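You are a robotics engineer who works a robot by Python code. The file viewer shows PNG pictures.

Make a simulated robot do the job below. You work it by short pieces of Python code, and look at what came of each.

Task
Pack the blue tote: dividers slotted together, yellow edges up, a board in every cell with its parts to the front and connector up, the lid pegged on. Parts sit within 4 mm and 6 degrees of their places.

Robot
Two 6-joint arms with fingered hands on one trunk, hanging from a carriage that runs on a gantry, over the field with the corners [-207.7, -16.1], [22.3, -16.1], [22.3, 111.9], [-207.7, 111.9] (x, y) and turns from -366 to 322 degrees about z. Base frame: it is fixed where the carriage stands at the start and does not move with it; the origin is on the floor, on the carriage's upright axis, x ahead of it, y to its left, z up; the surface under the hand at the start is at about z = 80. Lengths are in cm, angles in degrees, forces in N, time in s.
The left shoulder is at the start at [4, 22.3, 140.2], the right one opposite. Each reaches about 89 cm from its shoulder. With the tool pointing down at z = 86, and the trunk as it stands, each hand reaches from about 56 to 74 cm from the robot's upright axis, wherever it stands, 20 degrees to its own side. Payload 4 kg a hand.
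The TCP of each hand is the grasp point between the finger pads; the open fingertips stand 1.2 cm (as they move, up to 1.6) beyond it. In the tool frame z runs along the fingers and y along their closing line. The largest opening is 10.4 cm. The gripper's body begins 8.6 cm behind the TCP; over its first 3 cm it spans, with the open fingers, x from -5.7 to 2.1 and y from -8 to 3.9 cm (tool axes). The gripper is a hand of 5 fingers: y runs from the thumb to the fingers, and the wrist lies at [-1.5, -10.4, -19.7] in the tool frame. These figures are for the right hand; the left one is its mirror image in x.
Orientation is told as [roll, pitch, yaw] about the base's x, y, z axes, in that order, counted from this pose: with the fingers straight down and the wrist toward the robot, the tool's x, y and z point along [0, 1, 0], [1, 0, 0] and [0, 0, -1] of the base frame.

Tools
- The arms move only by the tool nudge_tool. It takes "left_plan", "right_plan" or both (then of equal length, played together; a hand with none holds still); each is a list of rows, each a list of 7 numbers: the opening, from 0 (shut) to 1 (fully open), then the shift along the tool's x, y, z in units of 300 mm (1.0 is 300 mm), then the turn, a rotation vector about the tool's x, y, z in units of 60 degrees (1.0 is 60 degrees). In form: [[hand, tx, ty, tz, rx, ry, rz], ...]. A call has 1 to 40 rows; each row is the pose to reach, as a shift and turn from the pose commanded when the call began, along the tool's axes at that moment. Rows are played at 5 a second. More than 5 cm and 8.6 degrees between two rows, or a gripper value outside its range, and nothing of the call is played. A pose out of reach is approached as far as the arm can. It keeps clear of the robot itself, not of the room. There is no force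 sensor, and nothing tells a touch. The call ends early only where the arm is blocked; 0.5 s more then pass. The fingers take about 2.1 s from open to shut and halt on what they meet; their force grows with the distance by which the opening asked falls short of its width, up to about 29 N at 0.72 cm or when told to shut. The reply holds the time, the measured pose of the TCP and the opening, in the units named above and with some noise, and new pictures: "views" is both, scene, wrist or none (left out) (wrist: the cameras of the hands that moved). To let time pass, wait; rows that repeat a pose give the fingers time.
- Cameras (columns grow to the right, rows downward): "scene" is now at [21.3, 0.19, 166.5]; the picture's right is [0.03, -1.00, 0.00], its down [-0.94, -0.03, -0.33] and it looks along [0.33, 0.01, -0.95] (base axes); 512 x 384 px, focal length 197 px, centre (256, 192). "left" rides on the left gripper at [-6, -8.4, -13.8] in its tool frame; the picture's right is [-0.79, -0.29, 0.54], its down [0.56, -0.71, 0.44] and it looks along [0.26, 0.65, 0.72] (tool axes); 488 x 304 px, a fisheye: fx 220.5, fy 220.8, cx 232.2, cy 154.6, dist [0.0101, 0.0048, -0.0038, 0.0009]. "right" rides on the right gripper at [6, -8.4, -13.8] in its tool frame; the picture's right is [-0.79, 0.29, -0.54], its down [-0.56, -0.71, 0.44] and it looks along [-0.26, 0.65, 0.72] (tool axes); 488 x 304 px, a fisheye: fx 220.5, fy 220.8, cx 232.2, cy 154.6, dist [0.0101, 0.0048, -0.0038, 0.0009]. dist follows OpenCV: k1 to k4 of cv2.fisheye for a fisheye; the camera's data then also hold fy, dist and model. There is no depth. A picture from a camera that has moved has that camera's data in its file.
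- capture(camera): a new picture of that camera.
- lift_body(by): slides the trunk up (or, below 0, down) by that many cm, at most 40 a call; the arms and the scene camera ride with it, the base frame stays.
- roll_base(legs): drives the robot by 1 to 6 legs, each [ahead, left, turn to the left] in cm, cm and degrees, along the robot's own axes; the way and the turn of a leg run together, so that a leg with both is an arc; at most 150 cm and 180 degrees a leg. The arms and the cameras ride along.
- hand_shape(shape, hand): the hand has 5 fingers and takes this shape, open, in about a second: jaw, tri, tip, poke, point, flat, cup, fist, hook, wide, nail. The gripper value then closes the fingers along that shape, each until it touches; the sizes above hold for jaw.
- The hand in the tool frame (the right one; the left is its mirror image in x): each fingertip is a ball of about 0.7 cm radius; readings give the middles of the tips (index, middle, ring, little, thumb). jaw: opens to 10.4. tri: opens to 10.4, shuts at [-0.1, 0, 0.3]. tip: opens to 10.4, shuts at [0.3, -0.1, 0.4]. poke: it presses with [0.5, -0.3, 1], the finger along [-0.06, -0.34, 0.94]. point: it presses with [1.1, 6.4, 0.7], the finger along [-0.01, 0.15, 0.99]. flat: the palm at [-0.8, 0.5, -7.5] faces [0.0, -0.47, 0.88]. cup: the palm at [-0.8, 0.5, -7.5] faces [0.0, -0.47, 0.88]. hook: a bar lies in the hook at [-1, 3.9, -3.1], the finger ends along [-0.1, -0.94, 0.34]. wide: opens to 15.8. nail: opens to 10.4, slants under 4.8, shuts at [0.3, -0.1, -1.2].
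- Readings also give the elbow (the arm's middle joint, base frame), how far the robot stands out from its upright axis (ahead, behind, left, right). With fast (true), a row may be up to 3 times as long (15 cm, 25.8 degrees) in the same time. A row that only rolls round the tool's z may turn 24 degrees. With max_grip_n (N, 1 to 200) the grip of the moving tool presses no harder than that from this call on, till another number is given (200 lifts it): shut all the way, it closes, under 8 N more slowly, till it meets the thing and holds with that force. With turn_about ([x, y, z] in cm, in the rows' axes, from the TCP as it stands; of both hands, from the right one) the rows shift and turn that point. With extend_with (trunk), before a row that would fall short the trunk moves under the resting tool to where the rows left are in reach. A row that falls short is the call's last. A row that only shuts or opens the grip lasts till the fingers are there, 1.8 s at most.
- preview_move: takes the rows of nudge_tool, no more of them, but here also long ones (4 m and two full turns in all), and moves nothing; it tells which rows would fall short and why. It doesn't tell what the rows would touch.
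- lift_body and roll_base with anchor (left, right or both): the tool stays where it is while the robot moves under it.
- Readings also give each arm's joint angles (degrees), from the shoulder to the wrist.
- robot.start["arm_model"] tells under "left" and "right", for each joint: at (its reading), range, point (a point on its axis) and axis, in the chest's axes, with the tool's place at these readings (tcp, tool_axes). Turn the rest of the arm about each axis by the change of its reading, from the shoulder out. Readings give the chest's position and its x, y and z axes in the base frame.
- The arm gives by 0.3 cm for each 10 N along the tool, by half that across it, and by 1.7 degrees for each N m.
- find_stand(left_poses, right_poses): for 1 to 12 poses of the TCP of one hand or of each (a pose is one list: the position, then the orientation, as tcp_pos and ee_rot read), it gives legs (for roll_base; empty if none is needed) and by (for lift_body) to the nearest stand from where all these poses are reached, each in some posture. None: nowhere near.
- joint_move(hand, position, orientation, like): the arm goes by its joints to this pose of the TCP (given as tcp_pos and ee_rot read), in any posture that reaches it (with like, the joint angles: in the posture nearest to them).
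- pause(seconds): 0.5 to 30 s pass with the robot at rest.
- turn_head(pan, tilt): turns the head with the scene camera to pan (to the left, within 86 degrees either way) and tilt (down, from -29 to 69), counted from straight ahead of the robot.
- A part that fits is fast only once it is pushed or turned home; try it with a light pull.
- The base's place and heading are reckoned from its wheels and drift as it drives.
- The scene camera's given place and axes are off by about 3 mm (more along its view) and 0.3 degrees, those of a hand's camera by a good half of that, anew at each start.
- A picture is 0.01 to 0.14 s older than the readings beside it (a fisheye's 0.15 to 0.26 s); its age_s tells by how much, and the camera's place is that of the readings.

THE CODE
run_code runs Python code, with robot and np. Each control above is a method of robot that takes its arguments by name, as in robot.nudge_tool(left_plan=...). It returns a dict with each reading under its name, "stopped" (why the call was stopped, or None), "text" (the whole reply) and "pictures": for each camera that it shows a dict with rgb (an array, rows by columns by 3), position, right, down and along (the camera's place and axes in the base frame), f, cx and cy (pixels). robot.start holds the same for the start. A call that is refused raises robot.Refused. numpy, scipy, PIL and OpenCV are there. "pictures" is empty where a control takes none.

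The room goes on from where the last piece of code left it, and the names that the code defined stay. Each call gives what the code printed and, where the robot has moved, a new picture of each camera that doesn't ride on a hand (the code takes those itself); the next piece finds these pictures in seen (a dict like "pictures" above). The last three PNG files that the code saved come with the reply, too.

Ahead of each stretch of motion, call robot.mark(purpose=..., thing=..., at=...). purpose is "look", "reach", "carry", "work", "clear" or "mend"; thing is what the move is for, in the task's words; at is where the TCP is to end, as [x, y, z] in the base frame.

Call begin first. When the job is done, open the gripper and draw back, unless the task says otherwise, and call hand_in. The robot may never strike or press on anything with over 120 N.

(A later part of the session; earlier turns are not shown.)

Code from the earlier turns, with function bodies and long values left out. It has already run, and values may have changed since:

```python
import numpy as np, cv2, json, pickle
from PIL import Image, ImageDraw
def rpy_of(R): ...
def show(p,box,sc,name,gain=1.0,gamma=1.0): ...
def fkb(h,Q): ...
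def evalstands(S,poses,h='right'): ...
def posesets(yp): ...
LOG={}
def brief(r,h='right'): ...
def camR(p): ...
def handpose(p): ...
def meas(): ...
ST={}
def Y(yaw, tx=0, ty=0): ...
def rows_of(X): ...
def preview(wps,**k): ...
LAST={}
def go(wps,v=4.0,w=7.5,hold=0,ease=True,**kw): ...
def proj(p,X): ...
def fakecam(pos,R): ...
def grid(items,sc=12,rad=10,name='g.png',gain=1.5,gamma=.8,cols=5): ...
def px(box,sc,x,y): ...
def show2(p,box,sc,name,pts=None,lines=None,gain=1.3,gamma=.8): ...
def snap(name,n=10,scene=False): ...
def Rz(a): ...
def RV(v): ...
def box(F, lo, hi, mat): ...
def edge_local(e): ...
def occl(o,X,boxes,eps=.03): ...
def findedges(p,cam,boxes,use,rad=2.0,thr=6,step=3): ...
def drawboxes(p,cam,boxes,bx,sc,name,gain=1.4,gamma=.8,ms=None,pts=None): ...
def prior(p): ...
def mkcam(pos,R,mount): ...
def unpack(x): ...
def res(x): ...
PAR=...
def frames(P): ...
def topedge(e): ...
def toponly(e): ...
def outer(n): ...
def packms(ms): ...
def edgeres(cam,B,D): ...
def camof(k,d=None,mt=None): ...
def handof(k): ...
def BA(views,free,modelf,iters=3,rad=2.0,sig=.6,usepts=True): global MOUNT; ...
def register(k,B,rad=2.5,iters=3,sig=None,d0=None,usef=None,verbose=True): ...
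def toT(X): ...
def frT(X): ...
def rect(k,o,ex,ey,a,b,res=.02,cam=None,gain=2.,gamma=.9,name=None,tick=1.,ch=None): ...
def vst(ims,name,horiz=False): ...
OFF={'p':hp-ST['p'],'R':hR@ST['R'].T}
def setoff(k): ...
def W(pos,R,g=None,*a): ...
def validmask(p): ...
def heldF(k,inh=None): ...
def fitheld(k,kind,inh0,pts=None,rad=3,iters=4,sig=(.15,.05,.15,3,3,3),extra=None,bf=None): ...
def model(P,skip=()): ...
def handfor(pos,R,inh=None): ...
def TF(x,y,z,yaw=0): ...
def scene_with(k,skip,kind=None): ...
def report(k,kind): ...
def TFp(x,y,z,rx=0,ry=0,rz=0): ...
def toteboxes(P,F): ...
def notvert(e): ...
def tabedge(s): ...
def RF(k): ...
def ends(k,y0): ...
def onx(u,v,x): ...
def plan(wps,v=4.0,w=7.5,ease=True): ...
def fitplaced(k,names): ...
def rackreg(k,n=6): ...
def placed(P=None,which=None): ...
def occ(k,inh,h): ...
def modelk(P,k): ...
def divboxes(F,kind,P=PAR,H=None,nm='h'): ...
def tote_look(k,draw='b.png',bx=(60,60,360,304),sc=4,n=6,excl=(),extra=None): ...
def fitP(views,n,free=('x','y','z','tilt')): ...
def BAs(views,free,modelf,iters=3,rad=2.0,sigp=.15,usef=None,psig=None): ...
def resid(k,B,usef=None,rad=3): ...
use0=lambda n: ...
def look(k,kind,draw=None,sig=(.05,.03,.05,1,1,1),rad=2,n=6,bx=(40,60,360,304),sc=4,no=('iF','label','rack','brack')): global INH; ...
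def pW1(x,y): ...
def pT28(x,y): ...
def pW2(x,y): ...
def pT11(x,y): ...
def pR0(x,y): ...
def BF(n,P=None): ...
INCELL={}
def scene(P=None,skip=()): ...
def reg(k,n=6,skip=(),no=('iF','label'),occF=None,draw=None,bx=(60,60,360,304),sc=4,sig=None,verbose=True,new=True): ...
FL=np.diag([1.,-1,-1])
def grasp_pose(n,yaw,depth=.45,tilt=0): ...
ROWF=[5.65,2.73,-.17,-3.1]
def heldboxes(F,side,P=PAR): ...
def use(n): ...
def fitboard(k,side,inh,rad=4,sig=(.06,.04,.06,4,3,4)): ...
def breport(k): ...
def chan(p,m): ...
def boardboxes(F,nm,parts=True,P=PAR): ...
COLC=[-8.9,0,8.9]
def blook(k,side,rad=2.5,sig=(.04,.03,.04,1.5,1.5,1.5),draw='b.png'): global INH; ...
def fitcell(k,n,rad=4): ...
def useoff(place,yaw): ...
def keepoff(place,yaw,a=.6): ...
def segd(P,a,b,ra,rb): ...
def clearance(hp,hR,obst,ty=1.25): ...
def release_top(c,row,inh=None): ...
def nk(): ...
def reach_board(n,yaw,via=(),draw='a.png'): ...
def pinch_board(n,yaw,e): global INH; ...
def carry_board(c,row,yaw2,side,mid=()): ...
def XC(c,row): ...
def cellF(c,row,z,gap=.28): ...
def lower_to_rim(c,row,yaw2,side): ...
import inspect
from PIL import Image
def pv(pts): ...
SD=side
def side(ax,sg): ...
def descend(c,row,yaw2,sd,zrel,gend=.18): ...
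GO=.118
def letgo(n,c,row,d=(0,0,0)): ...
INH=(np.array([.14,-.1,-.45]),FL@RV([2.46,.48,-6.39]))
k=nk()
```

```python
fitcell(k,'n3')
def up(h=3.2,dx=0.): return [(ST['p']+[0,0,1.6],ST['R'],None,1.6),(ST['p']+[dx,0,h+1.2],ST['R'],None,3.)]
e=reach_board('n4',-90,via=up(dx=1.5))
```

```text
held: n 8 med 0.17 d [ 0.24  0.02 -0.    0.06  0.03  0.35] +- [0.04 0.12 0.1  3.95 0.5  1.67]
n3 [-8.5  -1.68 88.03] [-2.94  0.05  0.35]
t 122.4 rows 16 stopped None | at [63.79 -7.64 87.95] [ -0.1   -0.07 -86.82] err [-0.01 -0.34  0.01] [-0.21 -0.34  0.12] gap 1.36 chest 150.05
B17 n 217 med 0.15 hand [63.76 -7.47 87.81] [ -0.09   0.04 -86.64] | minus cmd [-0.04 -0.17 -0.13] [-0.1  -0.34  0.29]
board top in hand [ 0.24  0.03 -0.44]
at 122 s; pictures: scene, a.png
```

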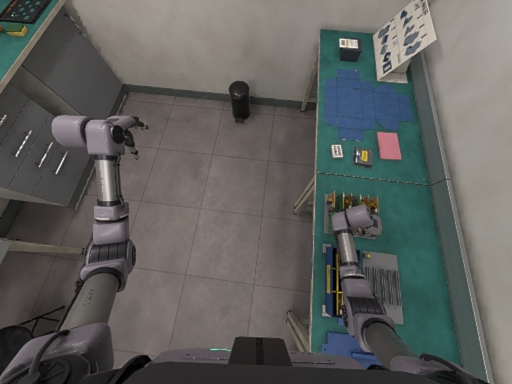

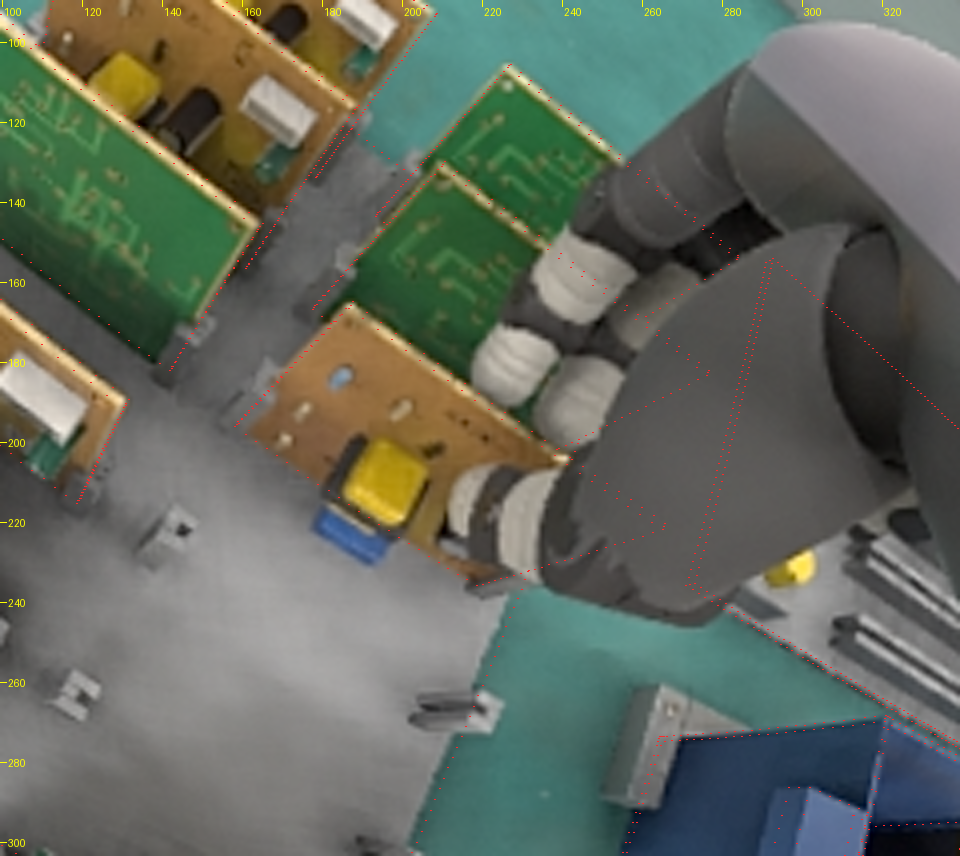

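```python
SD=pinch_board('n4',-90,e)
INH=(INH[0]+[0,-.03,.04],FL@RV([2.8,0,-5]))
k=carry_board(0,3,-90,SD)
```

```text
t 123.4 rows 3 stopped None | at [63.87 -7.73 87.96] [ -0.07  -0.08 -86.89] err [-0.11 -0.35  0.07] [-0.21 -0.37  0.04] gap 0.02 chest 150.05
t 126.9 rows 17 stopped None | at [29.74 -5.39 96.71] [  0.05  -3.08 -85.24] err [-0.11 -0.35 -0.21] [-0.26 -0.55 -0.18] gap 0.02 chest 150.05
B18 n 748 med 0.21 hand [29.98 -5.34 96.67] [  0.06  -2.79 -85.22] | minus cmd [ 0.13 -0.29 -0.26] [ 0.02 -0.54 -0.17]
held: n 42 med 0.14 d [ 0.06  0.07 -0.12  0.81  0.17  0.94] +- [0.02 0.03 0.04 0.23 0.35 0.35]
top [-8.9  -5.02 97.01]  bot+ [-5.03 -4.86 89.36]  bot- [-12.77  -4.96  89.36]  rot [ 0.83 -0.02  0.76]
inh [ 0.14 -0.15 -0.35] [ 3.61  0.24 -4.05]
at 127 s; pictures: scene, b.png
```

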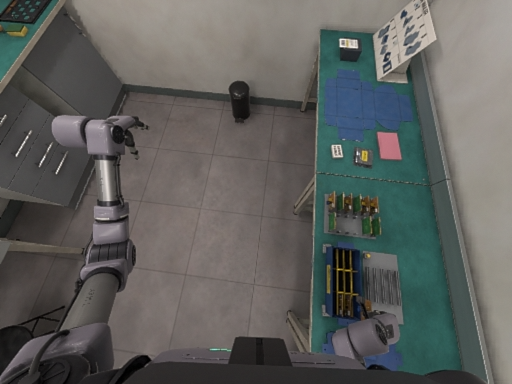

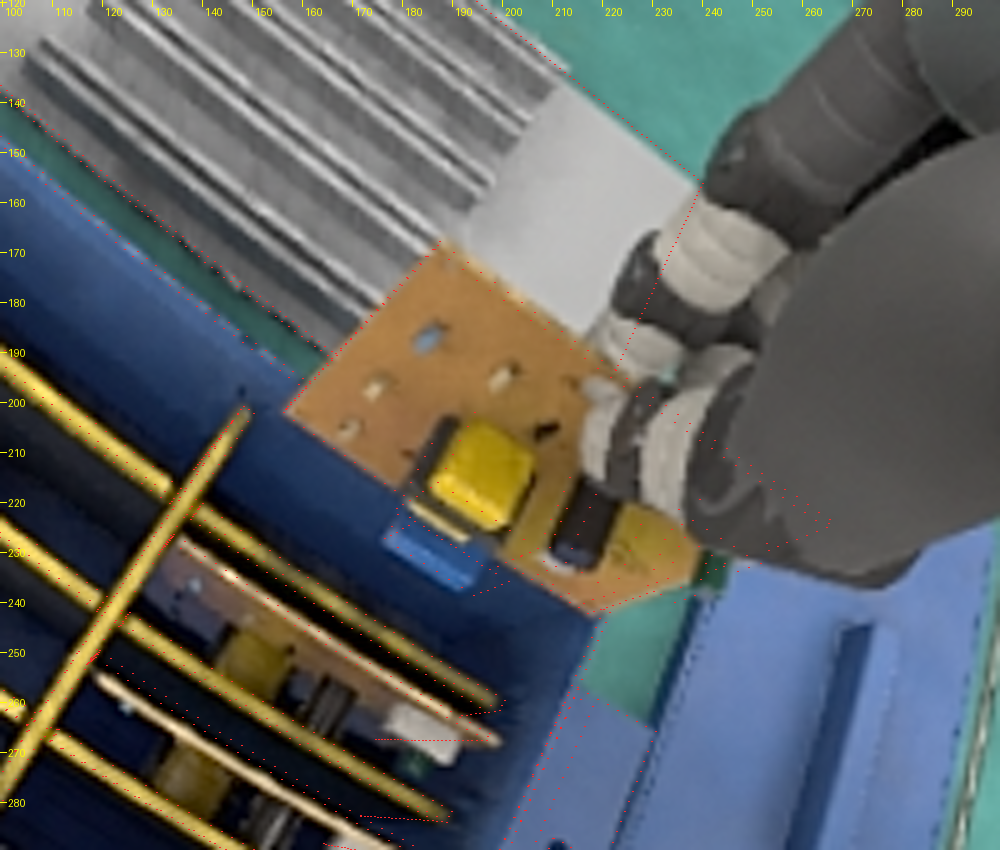

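```python
keepoff('tote',-90,.5); useoff('tote',-90); print(OFF['p'])
zr=release_top(0,3); print(zr)
def descend(c,row,yaw2,sd,zrel,gend=.18,frm=95.3):
    robot.mark(purpose='carry',thing='board',at=list(map(float,handfor(*cellF(c,row,zrel,gap=gend))[0])))
    prof=[(96.5,.15,.6),(95.3,.15,.4 if frm<96 else .7),(94.6,.15,.7),(93.4,.22,.9),(91.8,.3,.9),(90.6,.3,.9)]
    prof=[p for p in prof if zrel+.5<p[0]<=frm+.01]+[(zrel,gend,.85)]
    wps=[W(*handfor(*cellF(c,row,z,gap=g)),None,v) for z,g,v in prof]
    r=go(wps,w=2.5,hold=2,ease=False); assert not r['stopped']
    k=nk(); reg(k,occF=heldF); breport(k)
    B={a:b for a,b in scene().items() if a[:4]!='ribs' and a[0]!='p'}; B.update(heldboxes(heldF(k),sd)); drawboxes(LOG[k],camof(k),B,(100,120,300,290),5,'b.png',gain=1.6)
    return k
k=descend(0,3,-90,SD,zr+.05,gend=.2,frm=96.5)
```

```text
[ 0.14 -0.25 -0.22]
90.0999999999999
t 129.2 rows 11 stopped None | at [29.73 -5.37 89.81] [  0.06  -3.81 -86.15] err [-0.06 -0.25 -0.22] [-0.17 -0.54 -0.24] gap 0.02 chest 150.05
B19 n 735 med 0.26 hand [29.88 -5.36 89.86] [ -0.16  -4.06 -86.02] | minus cmd [ 0.08 -0.24 -0.18] [-0.45 -0.33 -0.13]
top [-9.   -5.03 90.19]  bot+ [-5.15 -5.1  82.53]  bot- [-12.89  -5.09  82.55]  rot [-0.45  0.12 -0.06]
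at 129 s; pictures: scene, b.png
```

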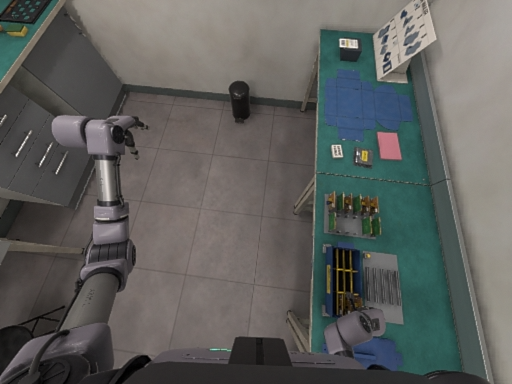

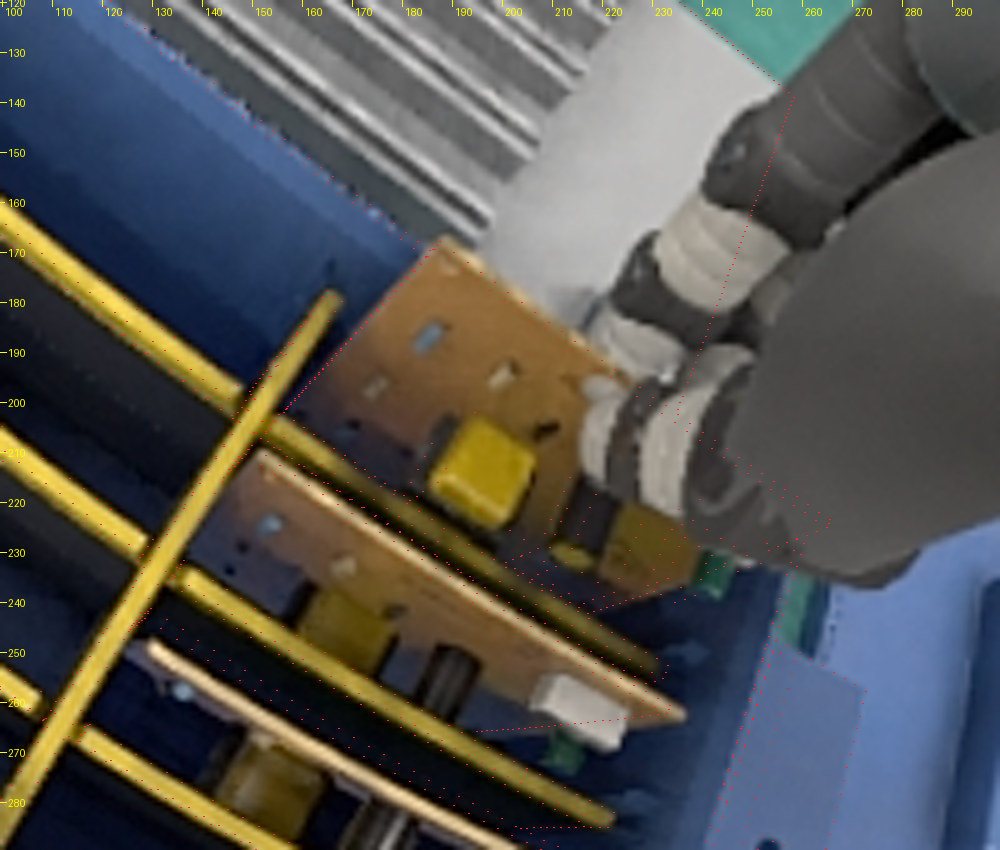

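```python
letgo('n4',0,3)
robot.pause(seconds=.5)
k=nk(); reg(k); fitcell(k,'n4'); 
def drawall(k,bx=(100,120,300,290),sc=5,name='a.png'):
    B={a:b for a,b in scene().items() if a[:4]!='ribs' and a[0]!='p'}; drawboxes(LOG[k],camof(k),B,bx,sc,name,gain=1.6)
drawall(k)
```

```text
t 130.8 None gap 1.18
B20 n 770 med 0.26 hand [29.88 -5.34 89.85] [ -0.13  -3.99 -86.04] | minus cmd [ 0.09 -0.22 -0.18] [-0.37 -0.36 -0.14]
held: n 7 med 0.12 d [ 0.46  0.25 -0.01 -0.41  0.04  1.48] +- [0.04 0.13 0.1  3.94 0.5  2.36]
n4 [-8.48 -4.38 88.01] [-3.41  0.13  1.47]
at 131 s; pictures: scene, a.png
```

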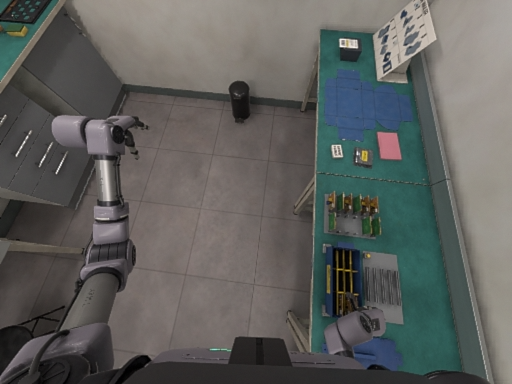

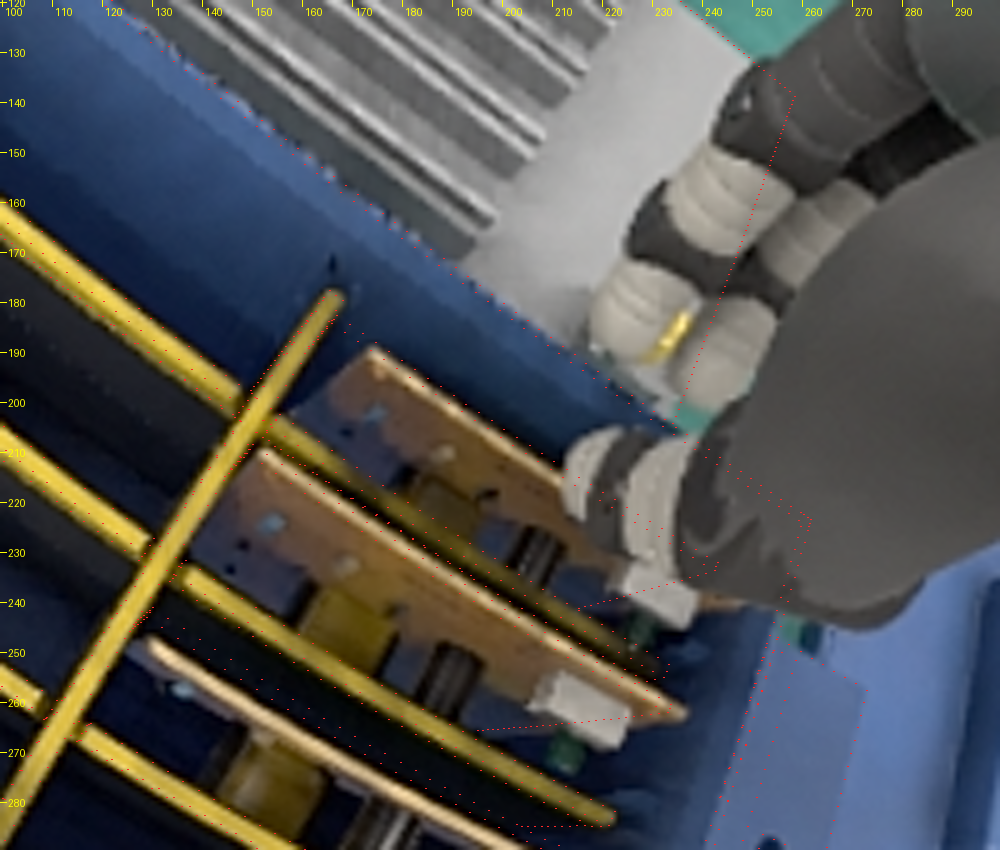

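```python
def topview(k,z=88.05,xs=(-14,14),ys=(-6.5,6.5),res=.025,name='t.png',gain=1.5):
    FT=frames(PAR)[0]
    im,I,s,t=rect(k,frT([0,0,z]),FT[1][:,0],FT[1][:,1],xs,ys,res=res,gain=gain)
    d=ImageDraw.Draw(im)
    for row in range(4):
        y=(ys[1]-(ROWF[row]-1.75))/res
        for x in range(0,len(s),14): d.line([x,y,x+3,y],fill=(0,255,0))
    im.save(name); return im,I,s,t
def topedge(k,c,row,z=88.05,xr=(-3.3,3.3)):
    FT=frames(PAR)[0]; y0=ROWF[row]-1.75
    im,I,s,t=rect(k,frT([COLC[c],y0,z]),FT[1][:,0],FT[1][:,1],xr,(-.7,1.0),res=.02)
    L=I.sum(2); pts=[]
    for j in range(0,len(s)-20,20):
        v=L[:,j:j+20].mean(1); i=v.argmax(); col=I[i,j:j+20].mean(0)
        if col[0]>col[2]*1.25 and col[0]>90 and 3<i<len(t)-4: pts.append((s[j+10],t[i]))
    return np.array(pts)
topview(k,xs=(-14,-3),res=.015)
for row in(1,2,3): print(row,np.round(topedge(k,0,row).T,2))
```

```text
1 [[-3.1  -2.7  -2.3  -1.9  -1.5  -1.1  -0.7  -0.3   0.1   0.5   0.9   1.3   1.7   2.1   2.5   2.9 ]
 [ 0.54  0.54  0.54  0.54  0.56  0.56  0.56  0.54  0.54  0.54  0.56  0.54  0.54  0.56  0.54  0.56]]
2 [[-3.1  -2.7  -1.5  -1.1  -0.7  -0.3   0.1   0.5   0.9   1.3   1.7   2.1   2.5   2.9 ]
 [ 0.18  0.18  0.18  0.2   0.18  0.18  0.2   0.18  0.2   0.18  0.2   0.18  0.2   0.2 ]]
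3 [[0.1  0.5  0.9  1.3  1.7  2.1  2.5  2.9 ]
 [0.66 0.66 0.68 0.68 0.68 0.68 0.68 0.68]]
at 131 s; pictures: t.png
```

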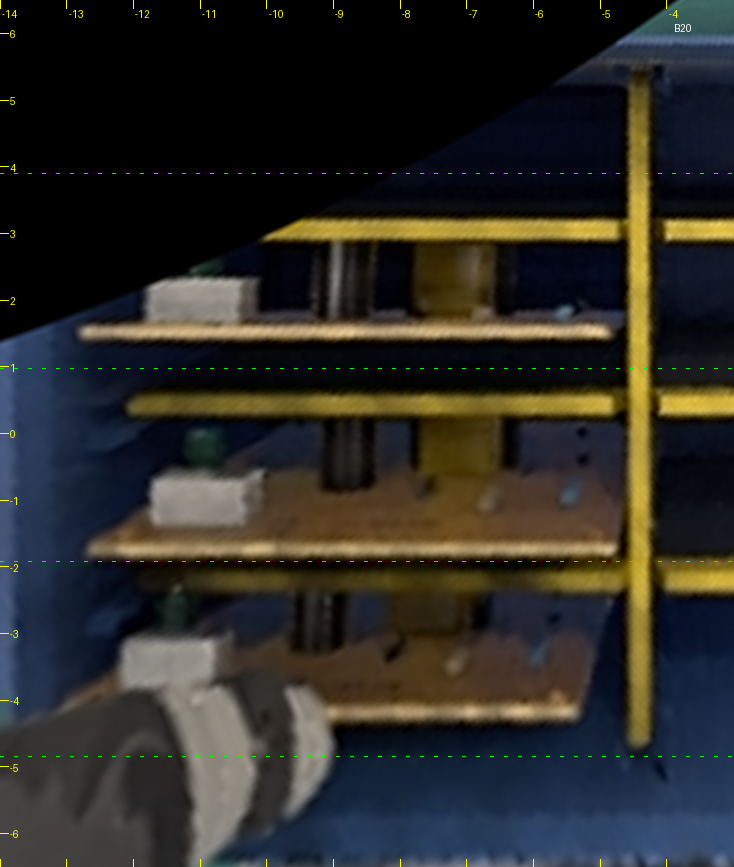

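```python
INH4=INH
F=heldF('B18',INH4)
ims=[rect('B18',F[0]+F[1]@[0,.08,0],-F[1][:,0],F[1][:,2],(-4.3,4.3),(-8,.4),res=.02,gain=1.6)[0]]
FT=frames(PAR)[0]
for (x,y,th) in ((-9.2,-4.85+.68,-8),(-8.65,-1.92+.19,-3)):
    R=FT[1]@RV([th,0,0]); o=frT([x,y,88.05])
    ims.append(rect('B20',o+R@[0,.08,0],-R[:,0],R[:,2],(-4.3,4.3),(-8,.4),res=.02,gain=2.2)[0])
Wd=sum(i.width for i in ims); im=Image.new('RGB',(Wd,ims[0].height)); x=0
for i in ims: im.paste(i,(x,0)); x+=i.width
im.save('t.png'); print(camof('B20')['position'],toT(camof('B20')['position']))
```

```text
[ 35.32   4.35 103.03] [ -3.7    4.49 103.03]
at 131 s; pictures: t.png
```

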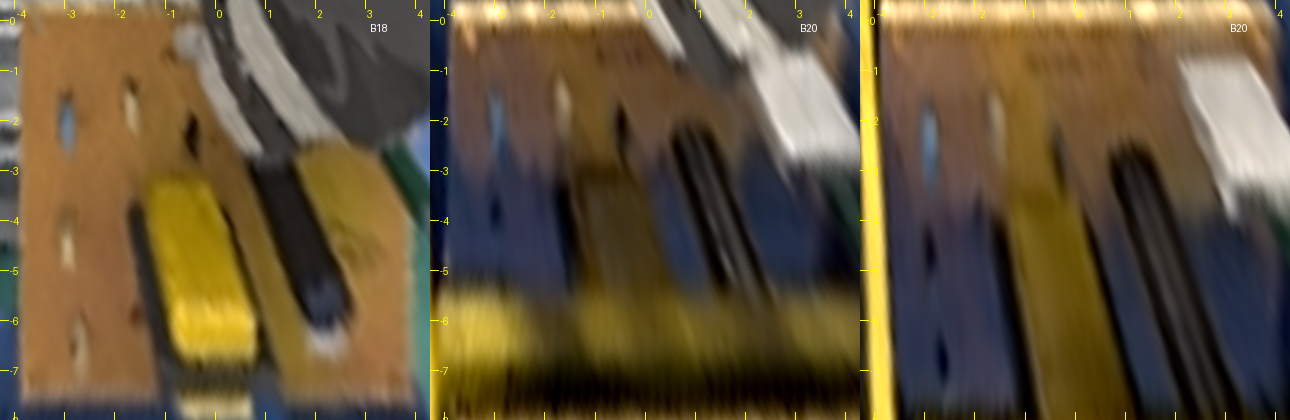

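```python
for kk in [q for q in LOG if q[0]=='B' and q[1:].isdigit() and int(q[1:])>=6]:
    out=[kk,np.round(toT(camof(kk)['position']),1)]
    for row in (1,2,3):
        p=topedge(kk,0,row)
        out.append((row,len(p),np.round(np.median(p[:,1]),2) if len(p) else None))
    print(*out, 'gap',LOG[kk]['gap'])
```

```text
B6 [ -4.9  10.7 108.4] (1, 4, np.float64(-0.58)) (2, 3, np.float64(-0.34)) (3, 7, np.float64(0.26)) gap 0.0
B7 [ -3.9  11.  107. ] (1, 5, np.float64(-0.36)) (2, 3, np.float64(-0.06)) (3, 8, np.float64(0.52)) gap 0.0
B8 [ -3.7  10.7 100.8] (1, 3, np.float64(-0.54)) (2, 4, np.float64(0.51)) (3, 0, None) gap 0.0
B9 [ -2.3  10.9 105. ] (1, 16, np.float64(0.58)) (2, 9, np.float64(0.18)) (3, 0, None) gap 1.48
B11 [ 30.6   5.2 101.8] (1, 0, None) (2, 1, np.float64(-0.22)) (3, 0, None) gap 1.48
B12 [ -3.3   7.1 109.8] (1, 16, np.float64(0.62)) (2, 12, np.float64(-0.26)) (3, 4, np.float64(0.78)) gap 0.0
B13 [ -3.2   6.8 110. ] (1, 15, np.float64(0.54)) (2, 9, np.float64(-0.34)) (3, 1, np.float64(0.46)) gap 0.0
B14 [ -3.9   7.  108.4] (1, 12, np.float64(0.54)) (2, 3, np.float64(-0.08)) (3, 3, np.float64(-0.3)) gap 0.0
B15 [ -3.7   7.5 101.3] (1, 16, np.float64(0.56)) (2, 2, np.float64(-0.47)) (3, 0, None) gap 0.0
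B16 [ -3.7   7.5 101.1] (1, 16, np.float64(0.56)) (2, 4, np.float64(0.17)) (3, 0, None) gap 1.31
B17 [ 30.3   1.4 101.6] (1, 0, None) (2, 0, None) (3, 0, None) gap 1.36
B18 [ -3.8   4.3 110.1] (1, 16, np.float64(0.56)) (2, 15, np.float64(0.2)) (3, 3, np.float64(-0.48)) gap 0.02
B19 [ -3.7   4.5 103. ] (1, 16, np.float64(0.56)) (2, 14, np.float64(0.2)) (3, 0, None) gap 0.02
B20 [ -3.7   4.5 103. ] (1, 16, np.float64(0.54)) (2, 14, np.float64(0.18)) (3, 8, np.float64(0.68)) gap 1.18
at 131 s; pictures: none, as the robot has not moved
```

```python
def hst(ims,name):
    Wd=sum(i.width for i in ims); im=Image.new('RGB',(Wd,max(i.height for i in ims))); x=0
    for i in ims: im.paste(i,(x,0)); x+=i.width
    im.save(name); return im
def leanlines(k,x,ytop,ths=(0,4,8,12),xs=(-14,-4),ys=None,res=.012,gain=2.6):
    FT=frames(PAR)[0]; ys=ys or (ytop-.6,ytop+3)
    im,I,s,t=rect(k,frT([0,0,88.05]),FT[1][:,0],FT[1][:,1],xs,ys,res=res,gain=gain,gamma=.8)
    d=ImageDraw.Draw(im); C=toT(camof(k)['position'])
    for th,col in zip(ths,('red','lime','cyan','magenta')):
        for sx in(-1,1):
            for dd in np.arange(0,7.66,.4):
                P=np.array([x+sx*3.87,ytop+.08-dd*np.sin(np.radians(th)),88.05-dd*np.cos(np.radians(th))]); Q=C+(P-C)*(88.05-C[2])/(P[2]-C[2])
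                u,v=(Q[0]-xs[0])/res,(ys[1]-Q[1])/res; d.rectangle([u-1,v-1,u,v],fill=col)
    return im
ims=[leanlines('B9',-8.8,1.54),leanlines('B16',-8.8,1.54),leanlines('B20',-8.72,-1.73),leanlines('B20',-9.18,-4.17)]
vst(ims,'t.png') if 'name' in inspect.signature(vst).parameters else vst(ims).save('t.png')
p=LOG['B11']; show(p,(0,130,240,304),6,'u.png',gain=1.6)
```

```text
at 131 s; pictures: t.png, u.png
```

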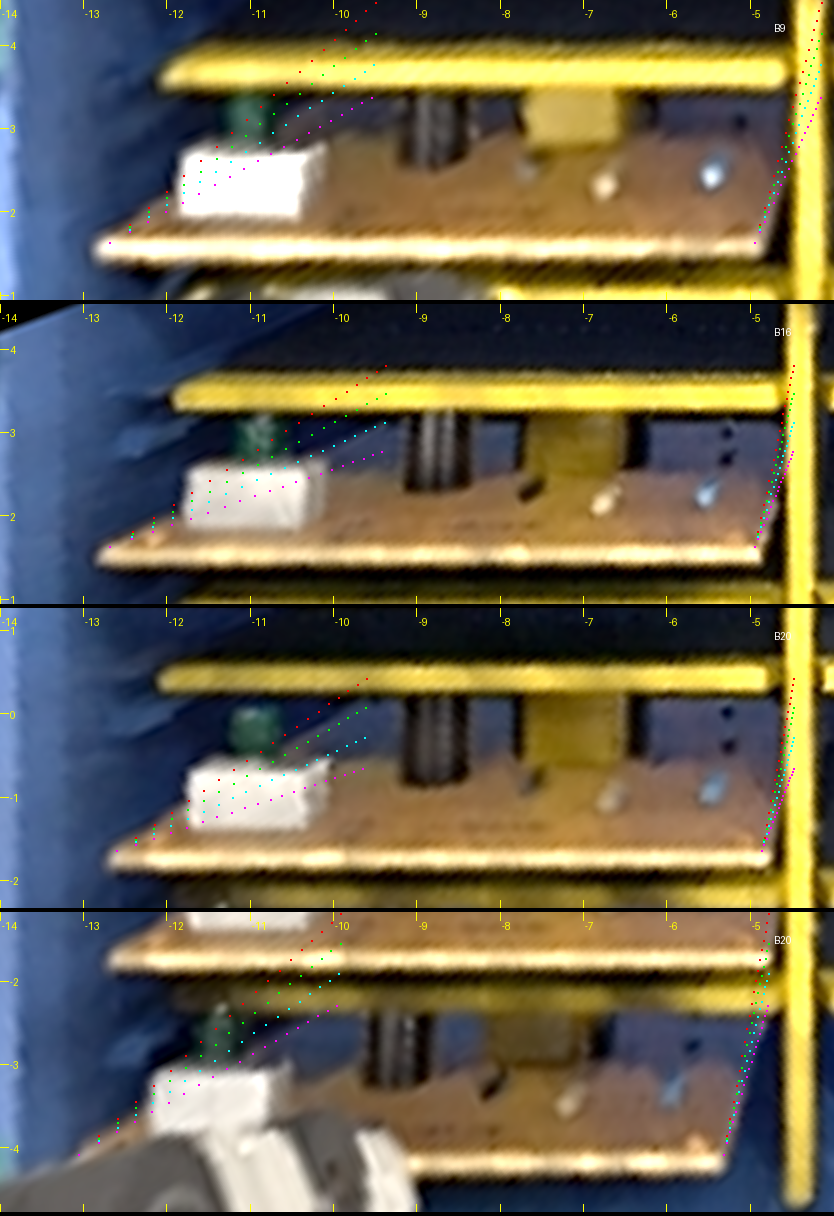

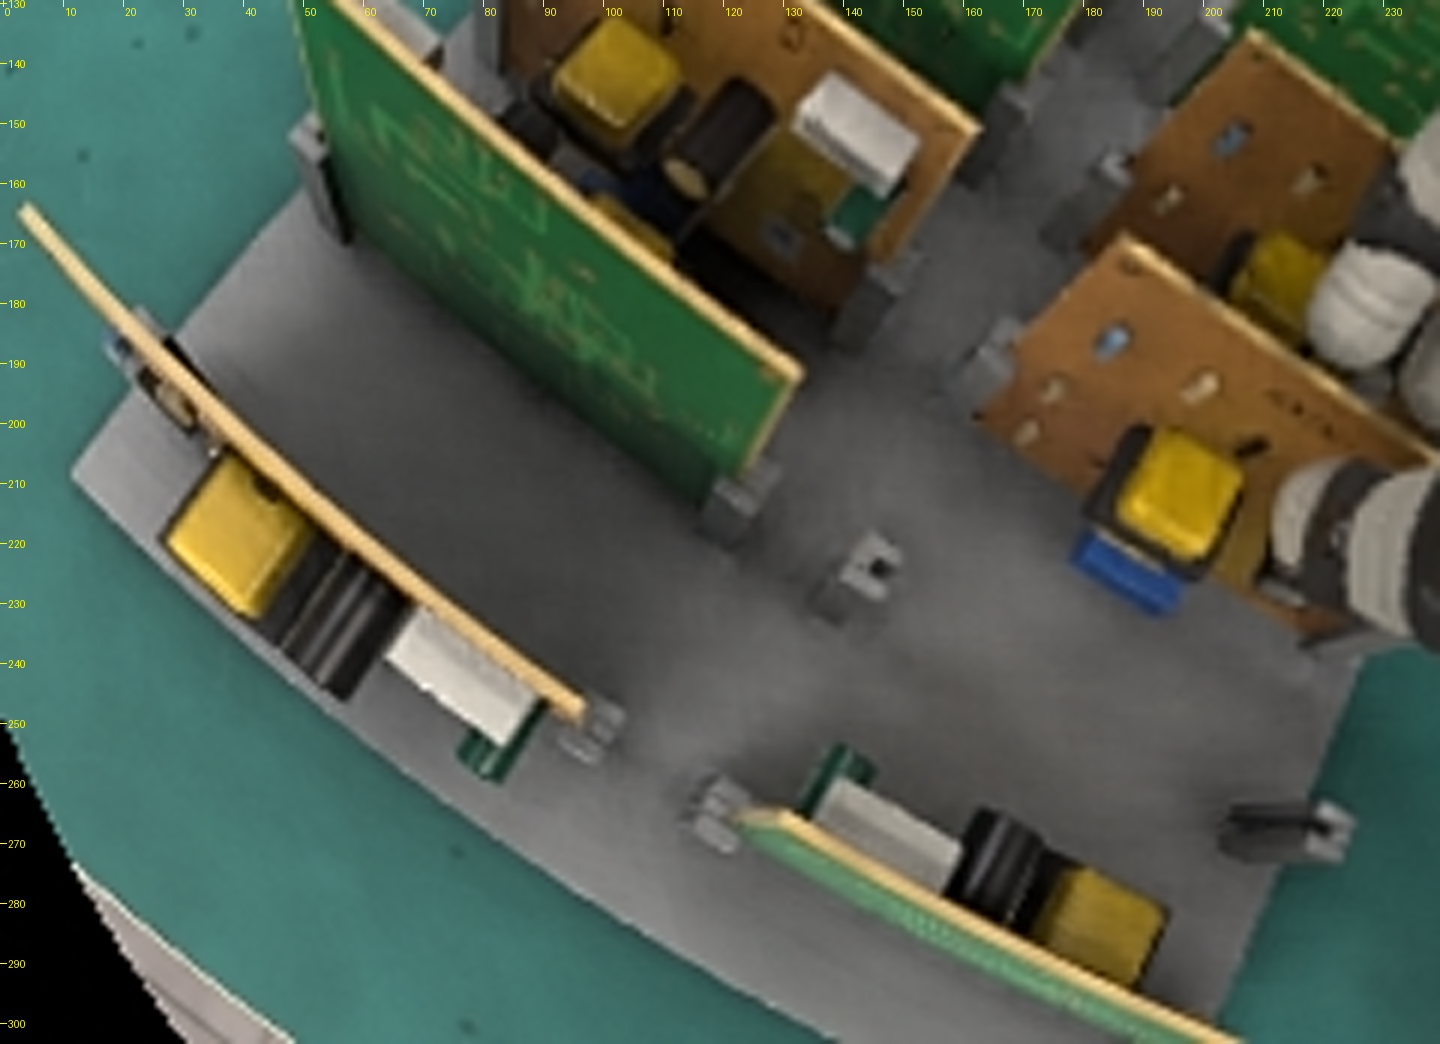

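```python
FT=frames(PAR)[0]
ims=[rect(kk,frT([0,-5.65,0]),FT[1][:,0],FT[1][:,2],(-9,5),(84,89.6),res=.012,gain=2.6,gamma=.8,tick=.5)[0] for kk in('B9','B16','B20')]
vst(ims,'t.png')
for kk in('B9','B16','B20','B14'):
    im,I,s,t=rect(kk,frT([0,-5.65,0]),FT[1][:,0],FT[1][:,2],(-2,2),(86.5,89.6),res=.1)
    print(kk,np.round(toT(camof(kk)['position']),1)); print(np.c_[t,I.mean(1)].round(1).T[[0,3]])
```

```text
B9 [ -2.3  10.9 105. ]
[[89.6 89.5 89.4 89.3 89.2 89.1 89.  88.9 88.8 88.7 88.6 88.5 88.4 88.3 88.2 88.1 88.  87.9 87.8 87.7 87.6 87.5 87.4 87.3 87.2 87.1 87.  86.9 86.8 86.7 86.6]
 [45.9 52.  61.  66.1 72.6 88.1 99.5 93.3 82.7 79.9 81.2 81.9 81.8 81.5 80.2 75.2 68.5 64.7 63.6 63.4 62.8 61.9 61.  60.  59.2 58.4 57.7 57.  56.3 55.5 54.7]]
B16 [ -3.7   7.5 101.1]
[[89.6 89.5 89.4 89.3 89.2 89.1 89.  88.9 88.8 88.7 88.6 88.5 88.4 88.3 88.2 88.1 88.  87.9 87.8 87.7 87.6 87.5 87.4 87.3 87.2 87.1 87.  86.9 86.8 86.7 86.6]
 [51.7 51.4 49.8 48.2 53.9 69.6 82.3 86.8 85.3 85.3 85.3 84.6 83.9 83.  80.4 72.6 65.8 64.2 63.7 63.  62.3 61.4 60.3 59.5 58.6 58.  57.3 56.4 55.8 55.3 54.6]]
B20 [ -3.7   4.5 103. ]
[[89.6 89.5 89.4 89.3 89.2 89.1 89.  88.9 88.8 88.7 88.6 88.5 88.4 88.3 88.2 88.1 88.  87.9 87.8 87.7 87.6 87.5 87.4 87.3 87.2 87.1 87.  86.9 86.8 86.7 86.6]
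 [40.1 39.8 40.2 44.9 61.1 80.1 85.9 81.9 80.3 80.4 80.2 79.8 79.4 78.6 74.7 68.  63.9 62.9 62.7 62.2 61.4 60.7 59.7 58.9 58.3 57.4 56.7 56.1 55.5 54.8 54. ]]
B14 [ -3.9   7.  108.4]
[[89.6 89.5 89.4 89.3 89.2 89.1 89.  88.9 88.8 88.7 88.6 88.5 88.4 88.3 88.2 88.1 88.  87.9 87.8 87.7 87.6 87.5 87.4 87.3 87.2 87.1 87.  86.9 86.8 86.7 86.6]
 [58.  64.2 67.7 71.3 75.2 76.9 76.3 75.2 74.7 75.  75.4 75.6 75.5 74.9 73.1 69.5 65.3 62.4 61.2 60.8 60.4 59.8 59.3 58.7 58.1 57.4 56.8 56.1 55.5 55.  54.5]]
at 131 s; pictures: t.png
```

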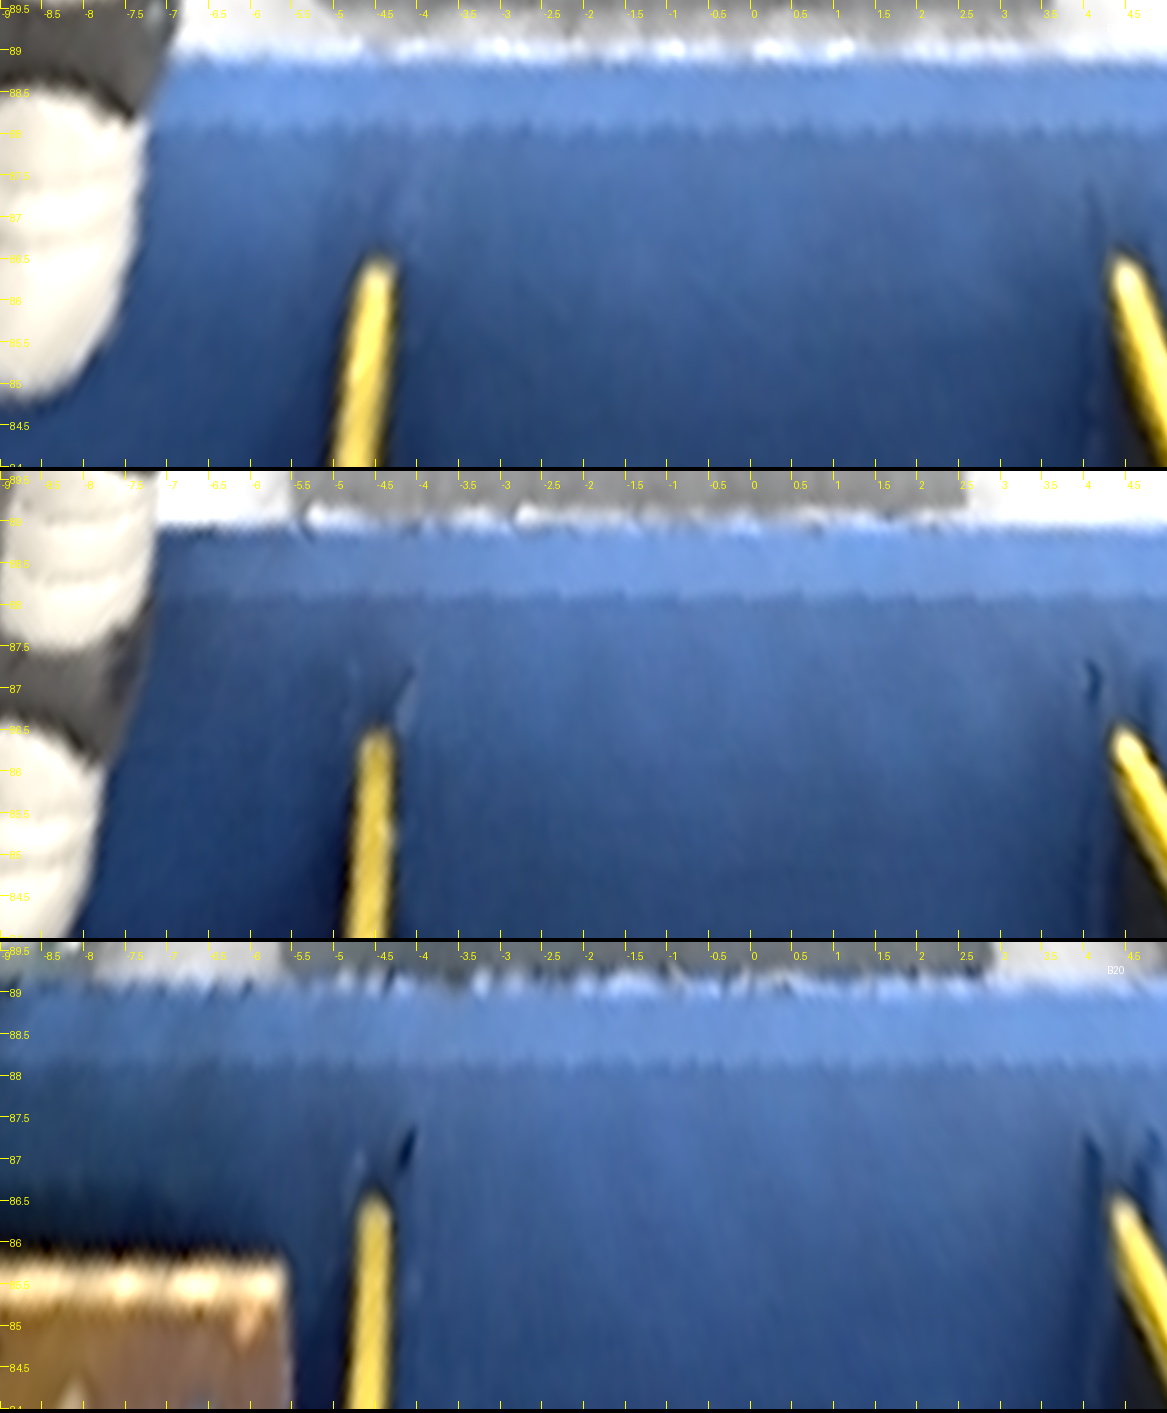

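```python
INCELL['n2']=(np.array([-8.8,1.54,88.05]),RV([-7,0,0])); INCELL['n3']=(np.array([-8.72,-1.73,88.05]),RV([-1.6,0,0])); INCELL['n4']=(np.array([-9.18,-4.17,88.05]),RV([-10,0,0]))
inh=(np.array([0,-.1,-.25]),FL@RV([3,0,-4]))
for y in (1.5,1.35,1.2):
    hp,hR=handfor(*TF(-8.8,y,88.05),inh=inh)
    print(y,hp,rpy_of(hR),[round(clearance(hp,hR,[frT([-8.8,-1.65,88.05])],ty=ty),2) for ty in(1.28,.66)])
print(ST['p'],rpy_of(ST['R']),OFF['p'])
```

```text
1.5 [30.22  1.25 87.81] [ -0.1   -3.   -86.03] [np.float64(0.13), np.float64(0.28)]
1.35 [30.22  1.1  87.81] [ -0.1   -3.   -86.03] [np.float64(0.03), np.float64(0.18)]
1.2 [30.22  0.95 87.81] [ -0.1   -3.   -86.03] [np.float64(-0.08), np.float64(0.09)]
[29.79 -5.12 90.03] [ -0.46  -3.6  -85.88] [ 0.09 -0.22 -0.18]
at 131 s; pictures: none, as the robot has not moved
```

```python
useoff('tote',-90); INH=inh
gp,gR=handfor(*TF(-8.8,1.5,88.05),inh=inh)
robot.mark(purpose='mend',thing='board',at=list(map(float,gp)))
wps=[(ST['p']+[0,1.5,.7],ST['R'],None,2.),W(gp+[0,-.6,2.6],gR,None,2.5),W(gp+[0,0,1.2],gR,None,1.2),W(gp,gR,None,.8)]
preview(wps)
r=go(wps,hold=2)
k=nk(); reg(k); hp,hR=handof(k); print('board top in hand',hR.T@(frT([-8.8,1.54,88.05])-hp)); drawall(k)
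```

```text
7 rows: every row is in reach
right fingertips at the last pose, as now bent (base frame): [[30.9, -0.1, 87.4], [29.2, -0.1, 87.4], [27.4, 2.1, 93.3], [25.8, 2.3, 93.9], [30.0, 2.6, 87.4]]
t 133.2 rows 9 stopped None | at [30.14  1.09 88.04] [ -0.15  -3.53 -85.9 ] err [ 0.06 -0.41  0.01] [-0.53 -0.44  0.05] gap 1.2 chest 150.06
B21 n 561 med 0.15 hand [30.31  1.12 88.13] [ -0.32  -3.47 -85.99] | minus cmd [ 0.23 -0.38  0.1 ] [-0.48 -0.27 -0.04]
board top in hand [-0.08 -0.29  0.06]
at 133 s; pictures: scene, a.png
```

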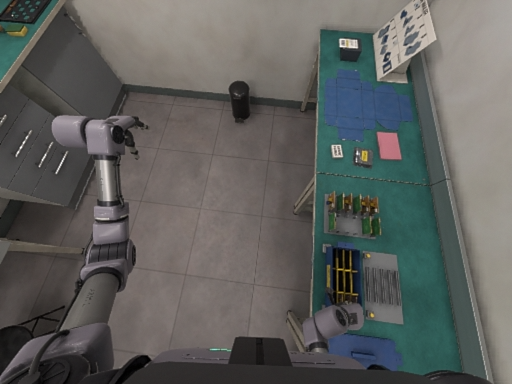

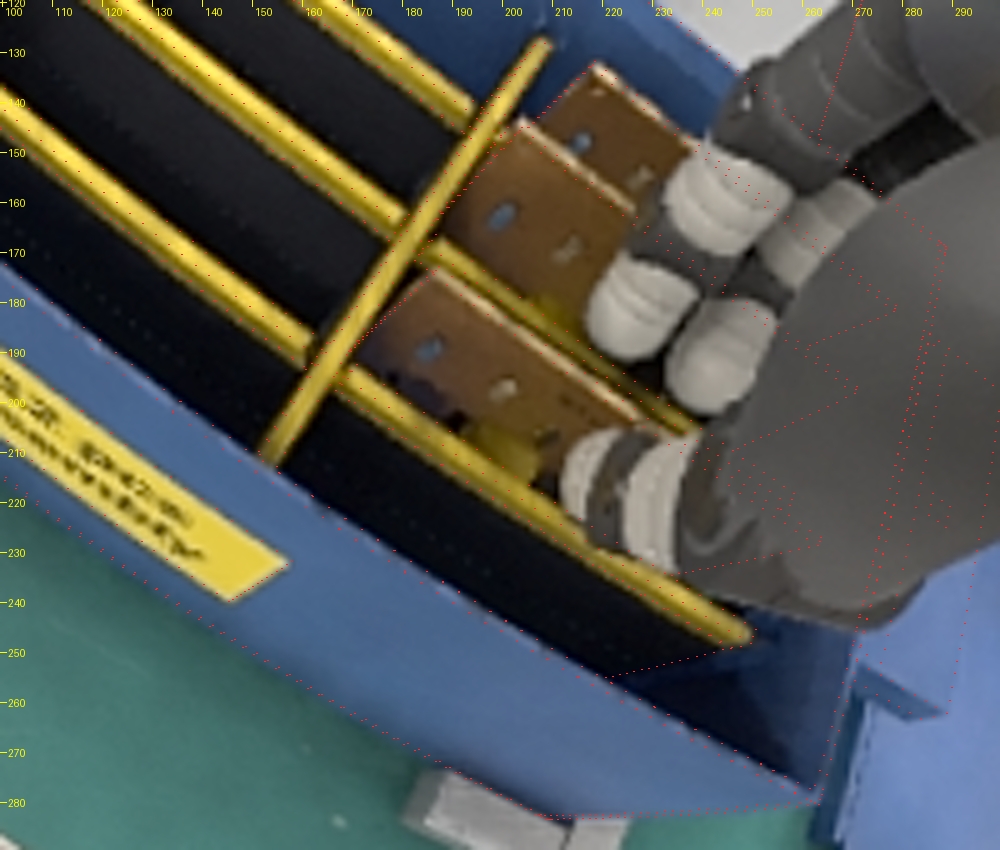

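```python
for kk in('B16','B17','B20','B21'): print(kk,LOG[kk]['tips'][[0,1,4]].tolist(),LOG[kk]['gap'])
for row in(1,2,3): print(row,np.round(topedge(k,0,row).T,2))
ms=[meas()[0] for i in range(6)]; print(np.mean(ms,0)-ST['p'],np.std(ms,0))
topview(k,xs=(-14,-3),res=.015)
```

```text
B16 [[0.76, 1.33, 0.36], [-1.0, 1.13, 0.36], [0.06, -1.38, 0.32]] 1.31
B17 [[0.76, 1.33, 0.36], [-1.01, 1.37, 0.31], [0.06, -1.38, 0.32]] 1.36
B20 [[0.78, 1.43, 0.38], [-0.96, 1.32, 0.47], [-0.03, -1.43, 0.24]] 1.18
B21 [[0.78, 1.43, 0.38], [-0.96, 1.32, 0.47], [-0.03, -1.43, 0.24]] 1.2
1 [[0.5  1.7  2.1  2.9 ]
 [0.54 0.54 0.54 0.54]]
2 [[2.1  2.5  2.9 ]
 [0.02 0.02 0.02]]
3 [[2.1  2.5 ]
 [0.66 0.68]]
[ 0.06 -0.41  0.01] [0. 0. 0.]
at 133 s; pictures: t.png
```

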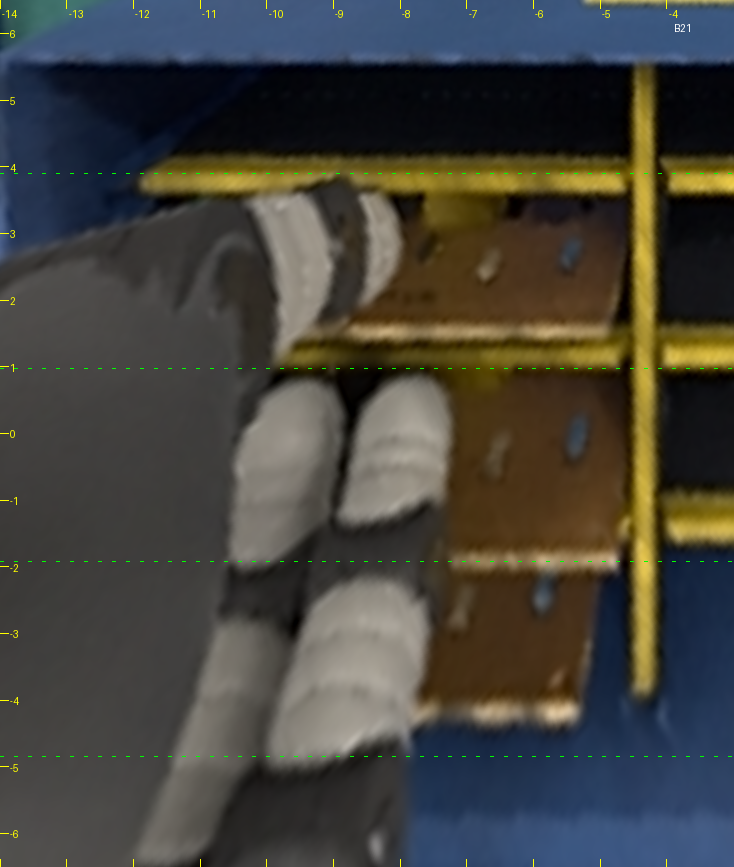

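```python
robot.mark(purpose='mend',thing='board',at=list(map(float,gp+[0,-.3,0])))
p0=ST['p'].copy()
X=np.array([np.r_[p0+[0,0,-.15],0,0,0,0.],np.r_[p0+[0,-.1,.15],0,0,0,0.],np.r_[p0+[0,-.15,.15],0,0,0,0.],np.r_[p0+[0,-.15,-.2],0,0,0,0.],np.r_[p0+[0,-.15,-.2],0,0,0,0.],np.r_[p0+[0,-.15,-.2],0,0,0,0.]])
rows=rows_of(X)
r=robot.nudge_tool(right_plan=rows[:1]+rows[:1]+rows[1:],views='none',max_grip_n=18); LAST['r']=r; ST['p']=X[-1,:3].copy(); ST['g']=0.
print(r['time'],r['stopped'],r['right_finger_gap'],r['right_fingertips'])
k=nk(); reg(k)
for row in(1,2,3): print(row,np.round(topedge(k,0,row).T,2))
vst([leanlines('B21',-8.8,1.54,xs=(-10,-4)),leanlines(k,-8.8,1.2,xs=(-10,-4),ys=(.6,4.2))],'t.png'); show(LOG[k],(100,120,300,290),5,'a.png',gain=1.8)
```

```text
135.1 None 0.01 [[0.56, 0.47, 0.28], [-1.0, 0.34, 0.26], [-2.68, -0.61, -6.39], [-4.24, -0.88, -6.81], [0.0, -0.56, 0.2]]
B22 n 589 med 0.12 hand [30.19  1.17 87.7 ] [ -0.27  -3.24 -86.07] | minus cmd [ 0.11 -0.18 -0.12] [-0.24 -0.3  -0.12]
1 [[1.7  2.9 ]
 [0.24 0.24]]
2 []
3 [[1.3  1.7  2.1  2.5  2.9 ]
 [0.66 0.68 0.66 0.68 0.68]]
at 135 s; pictures: scene, t.png, a.png
```

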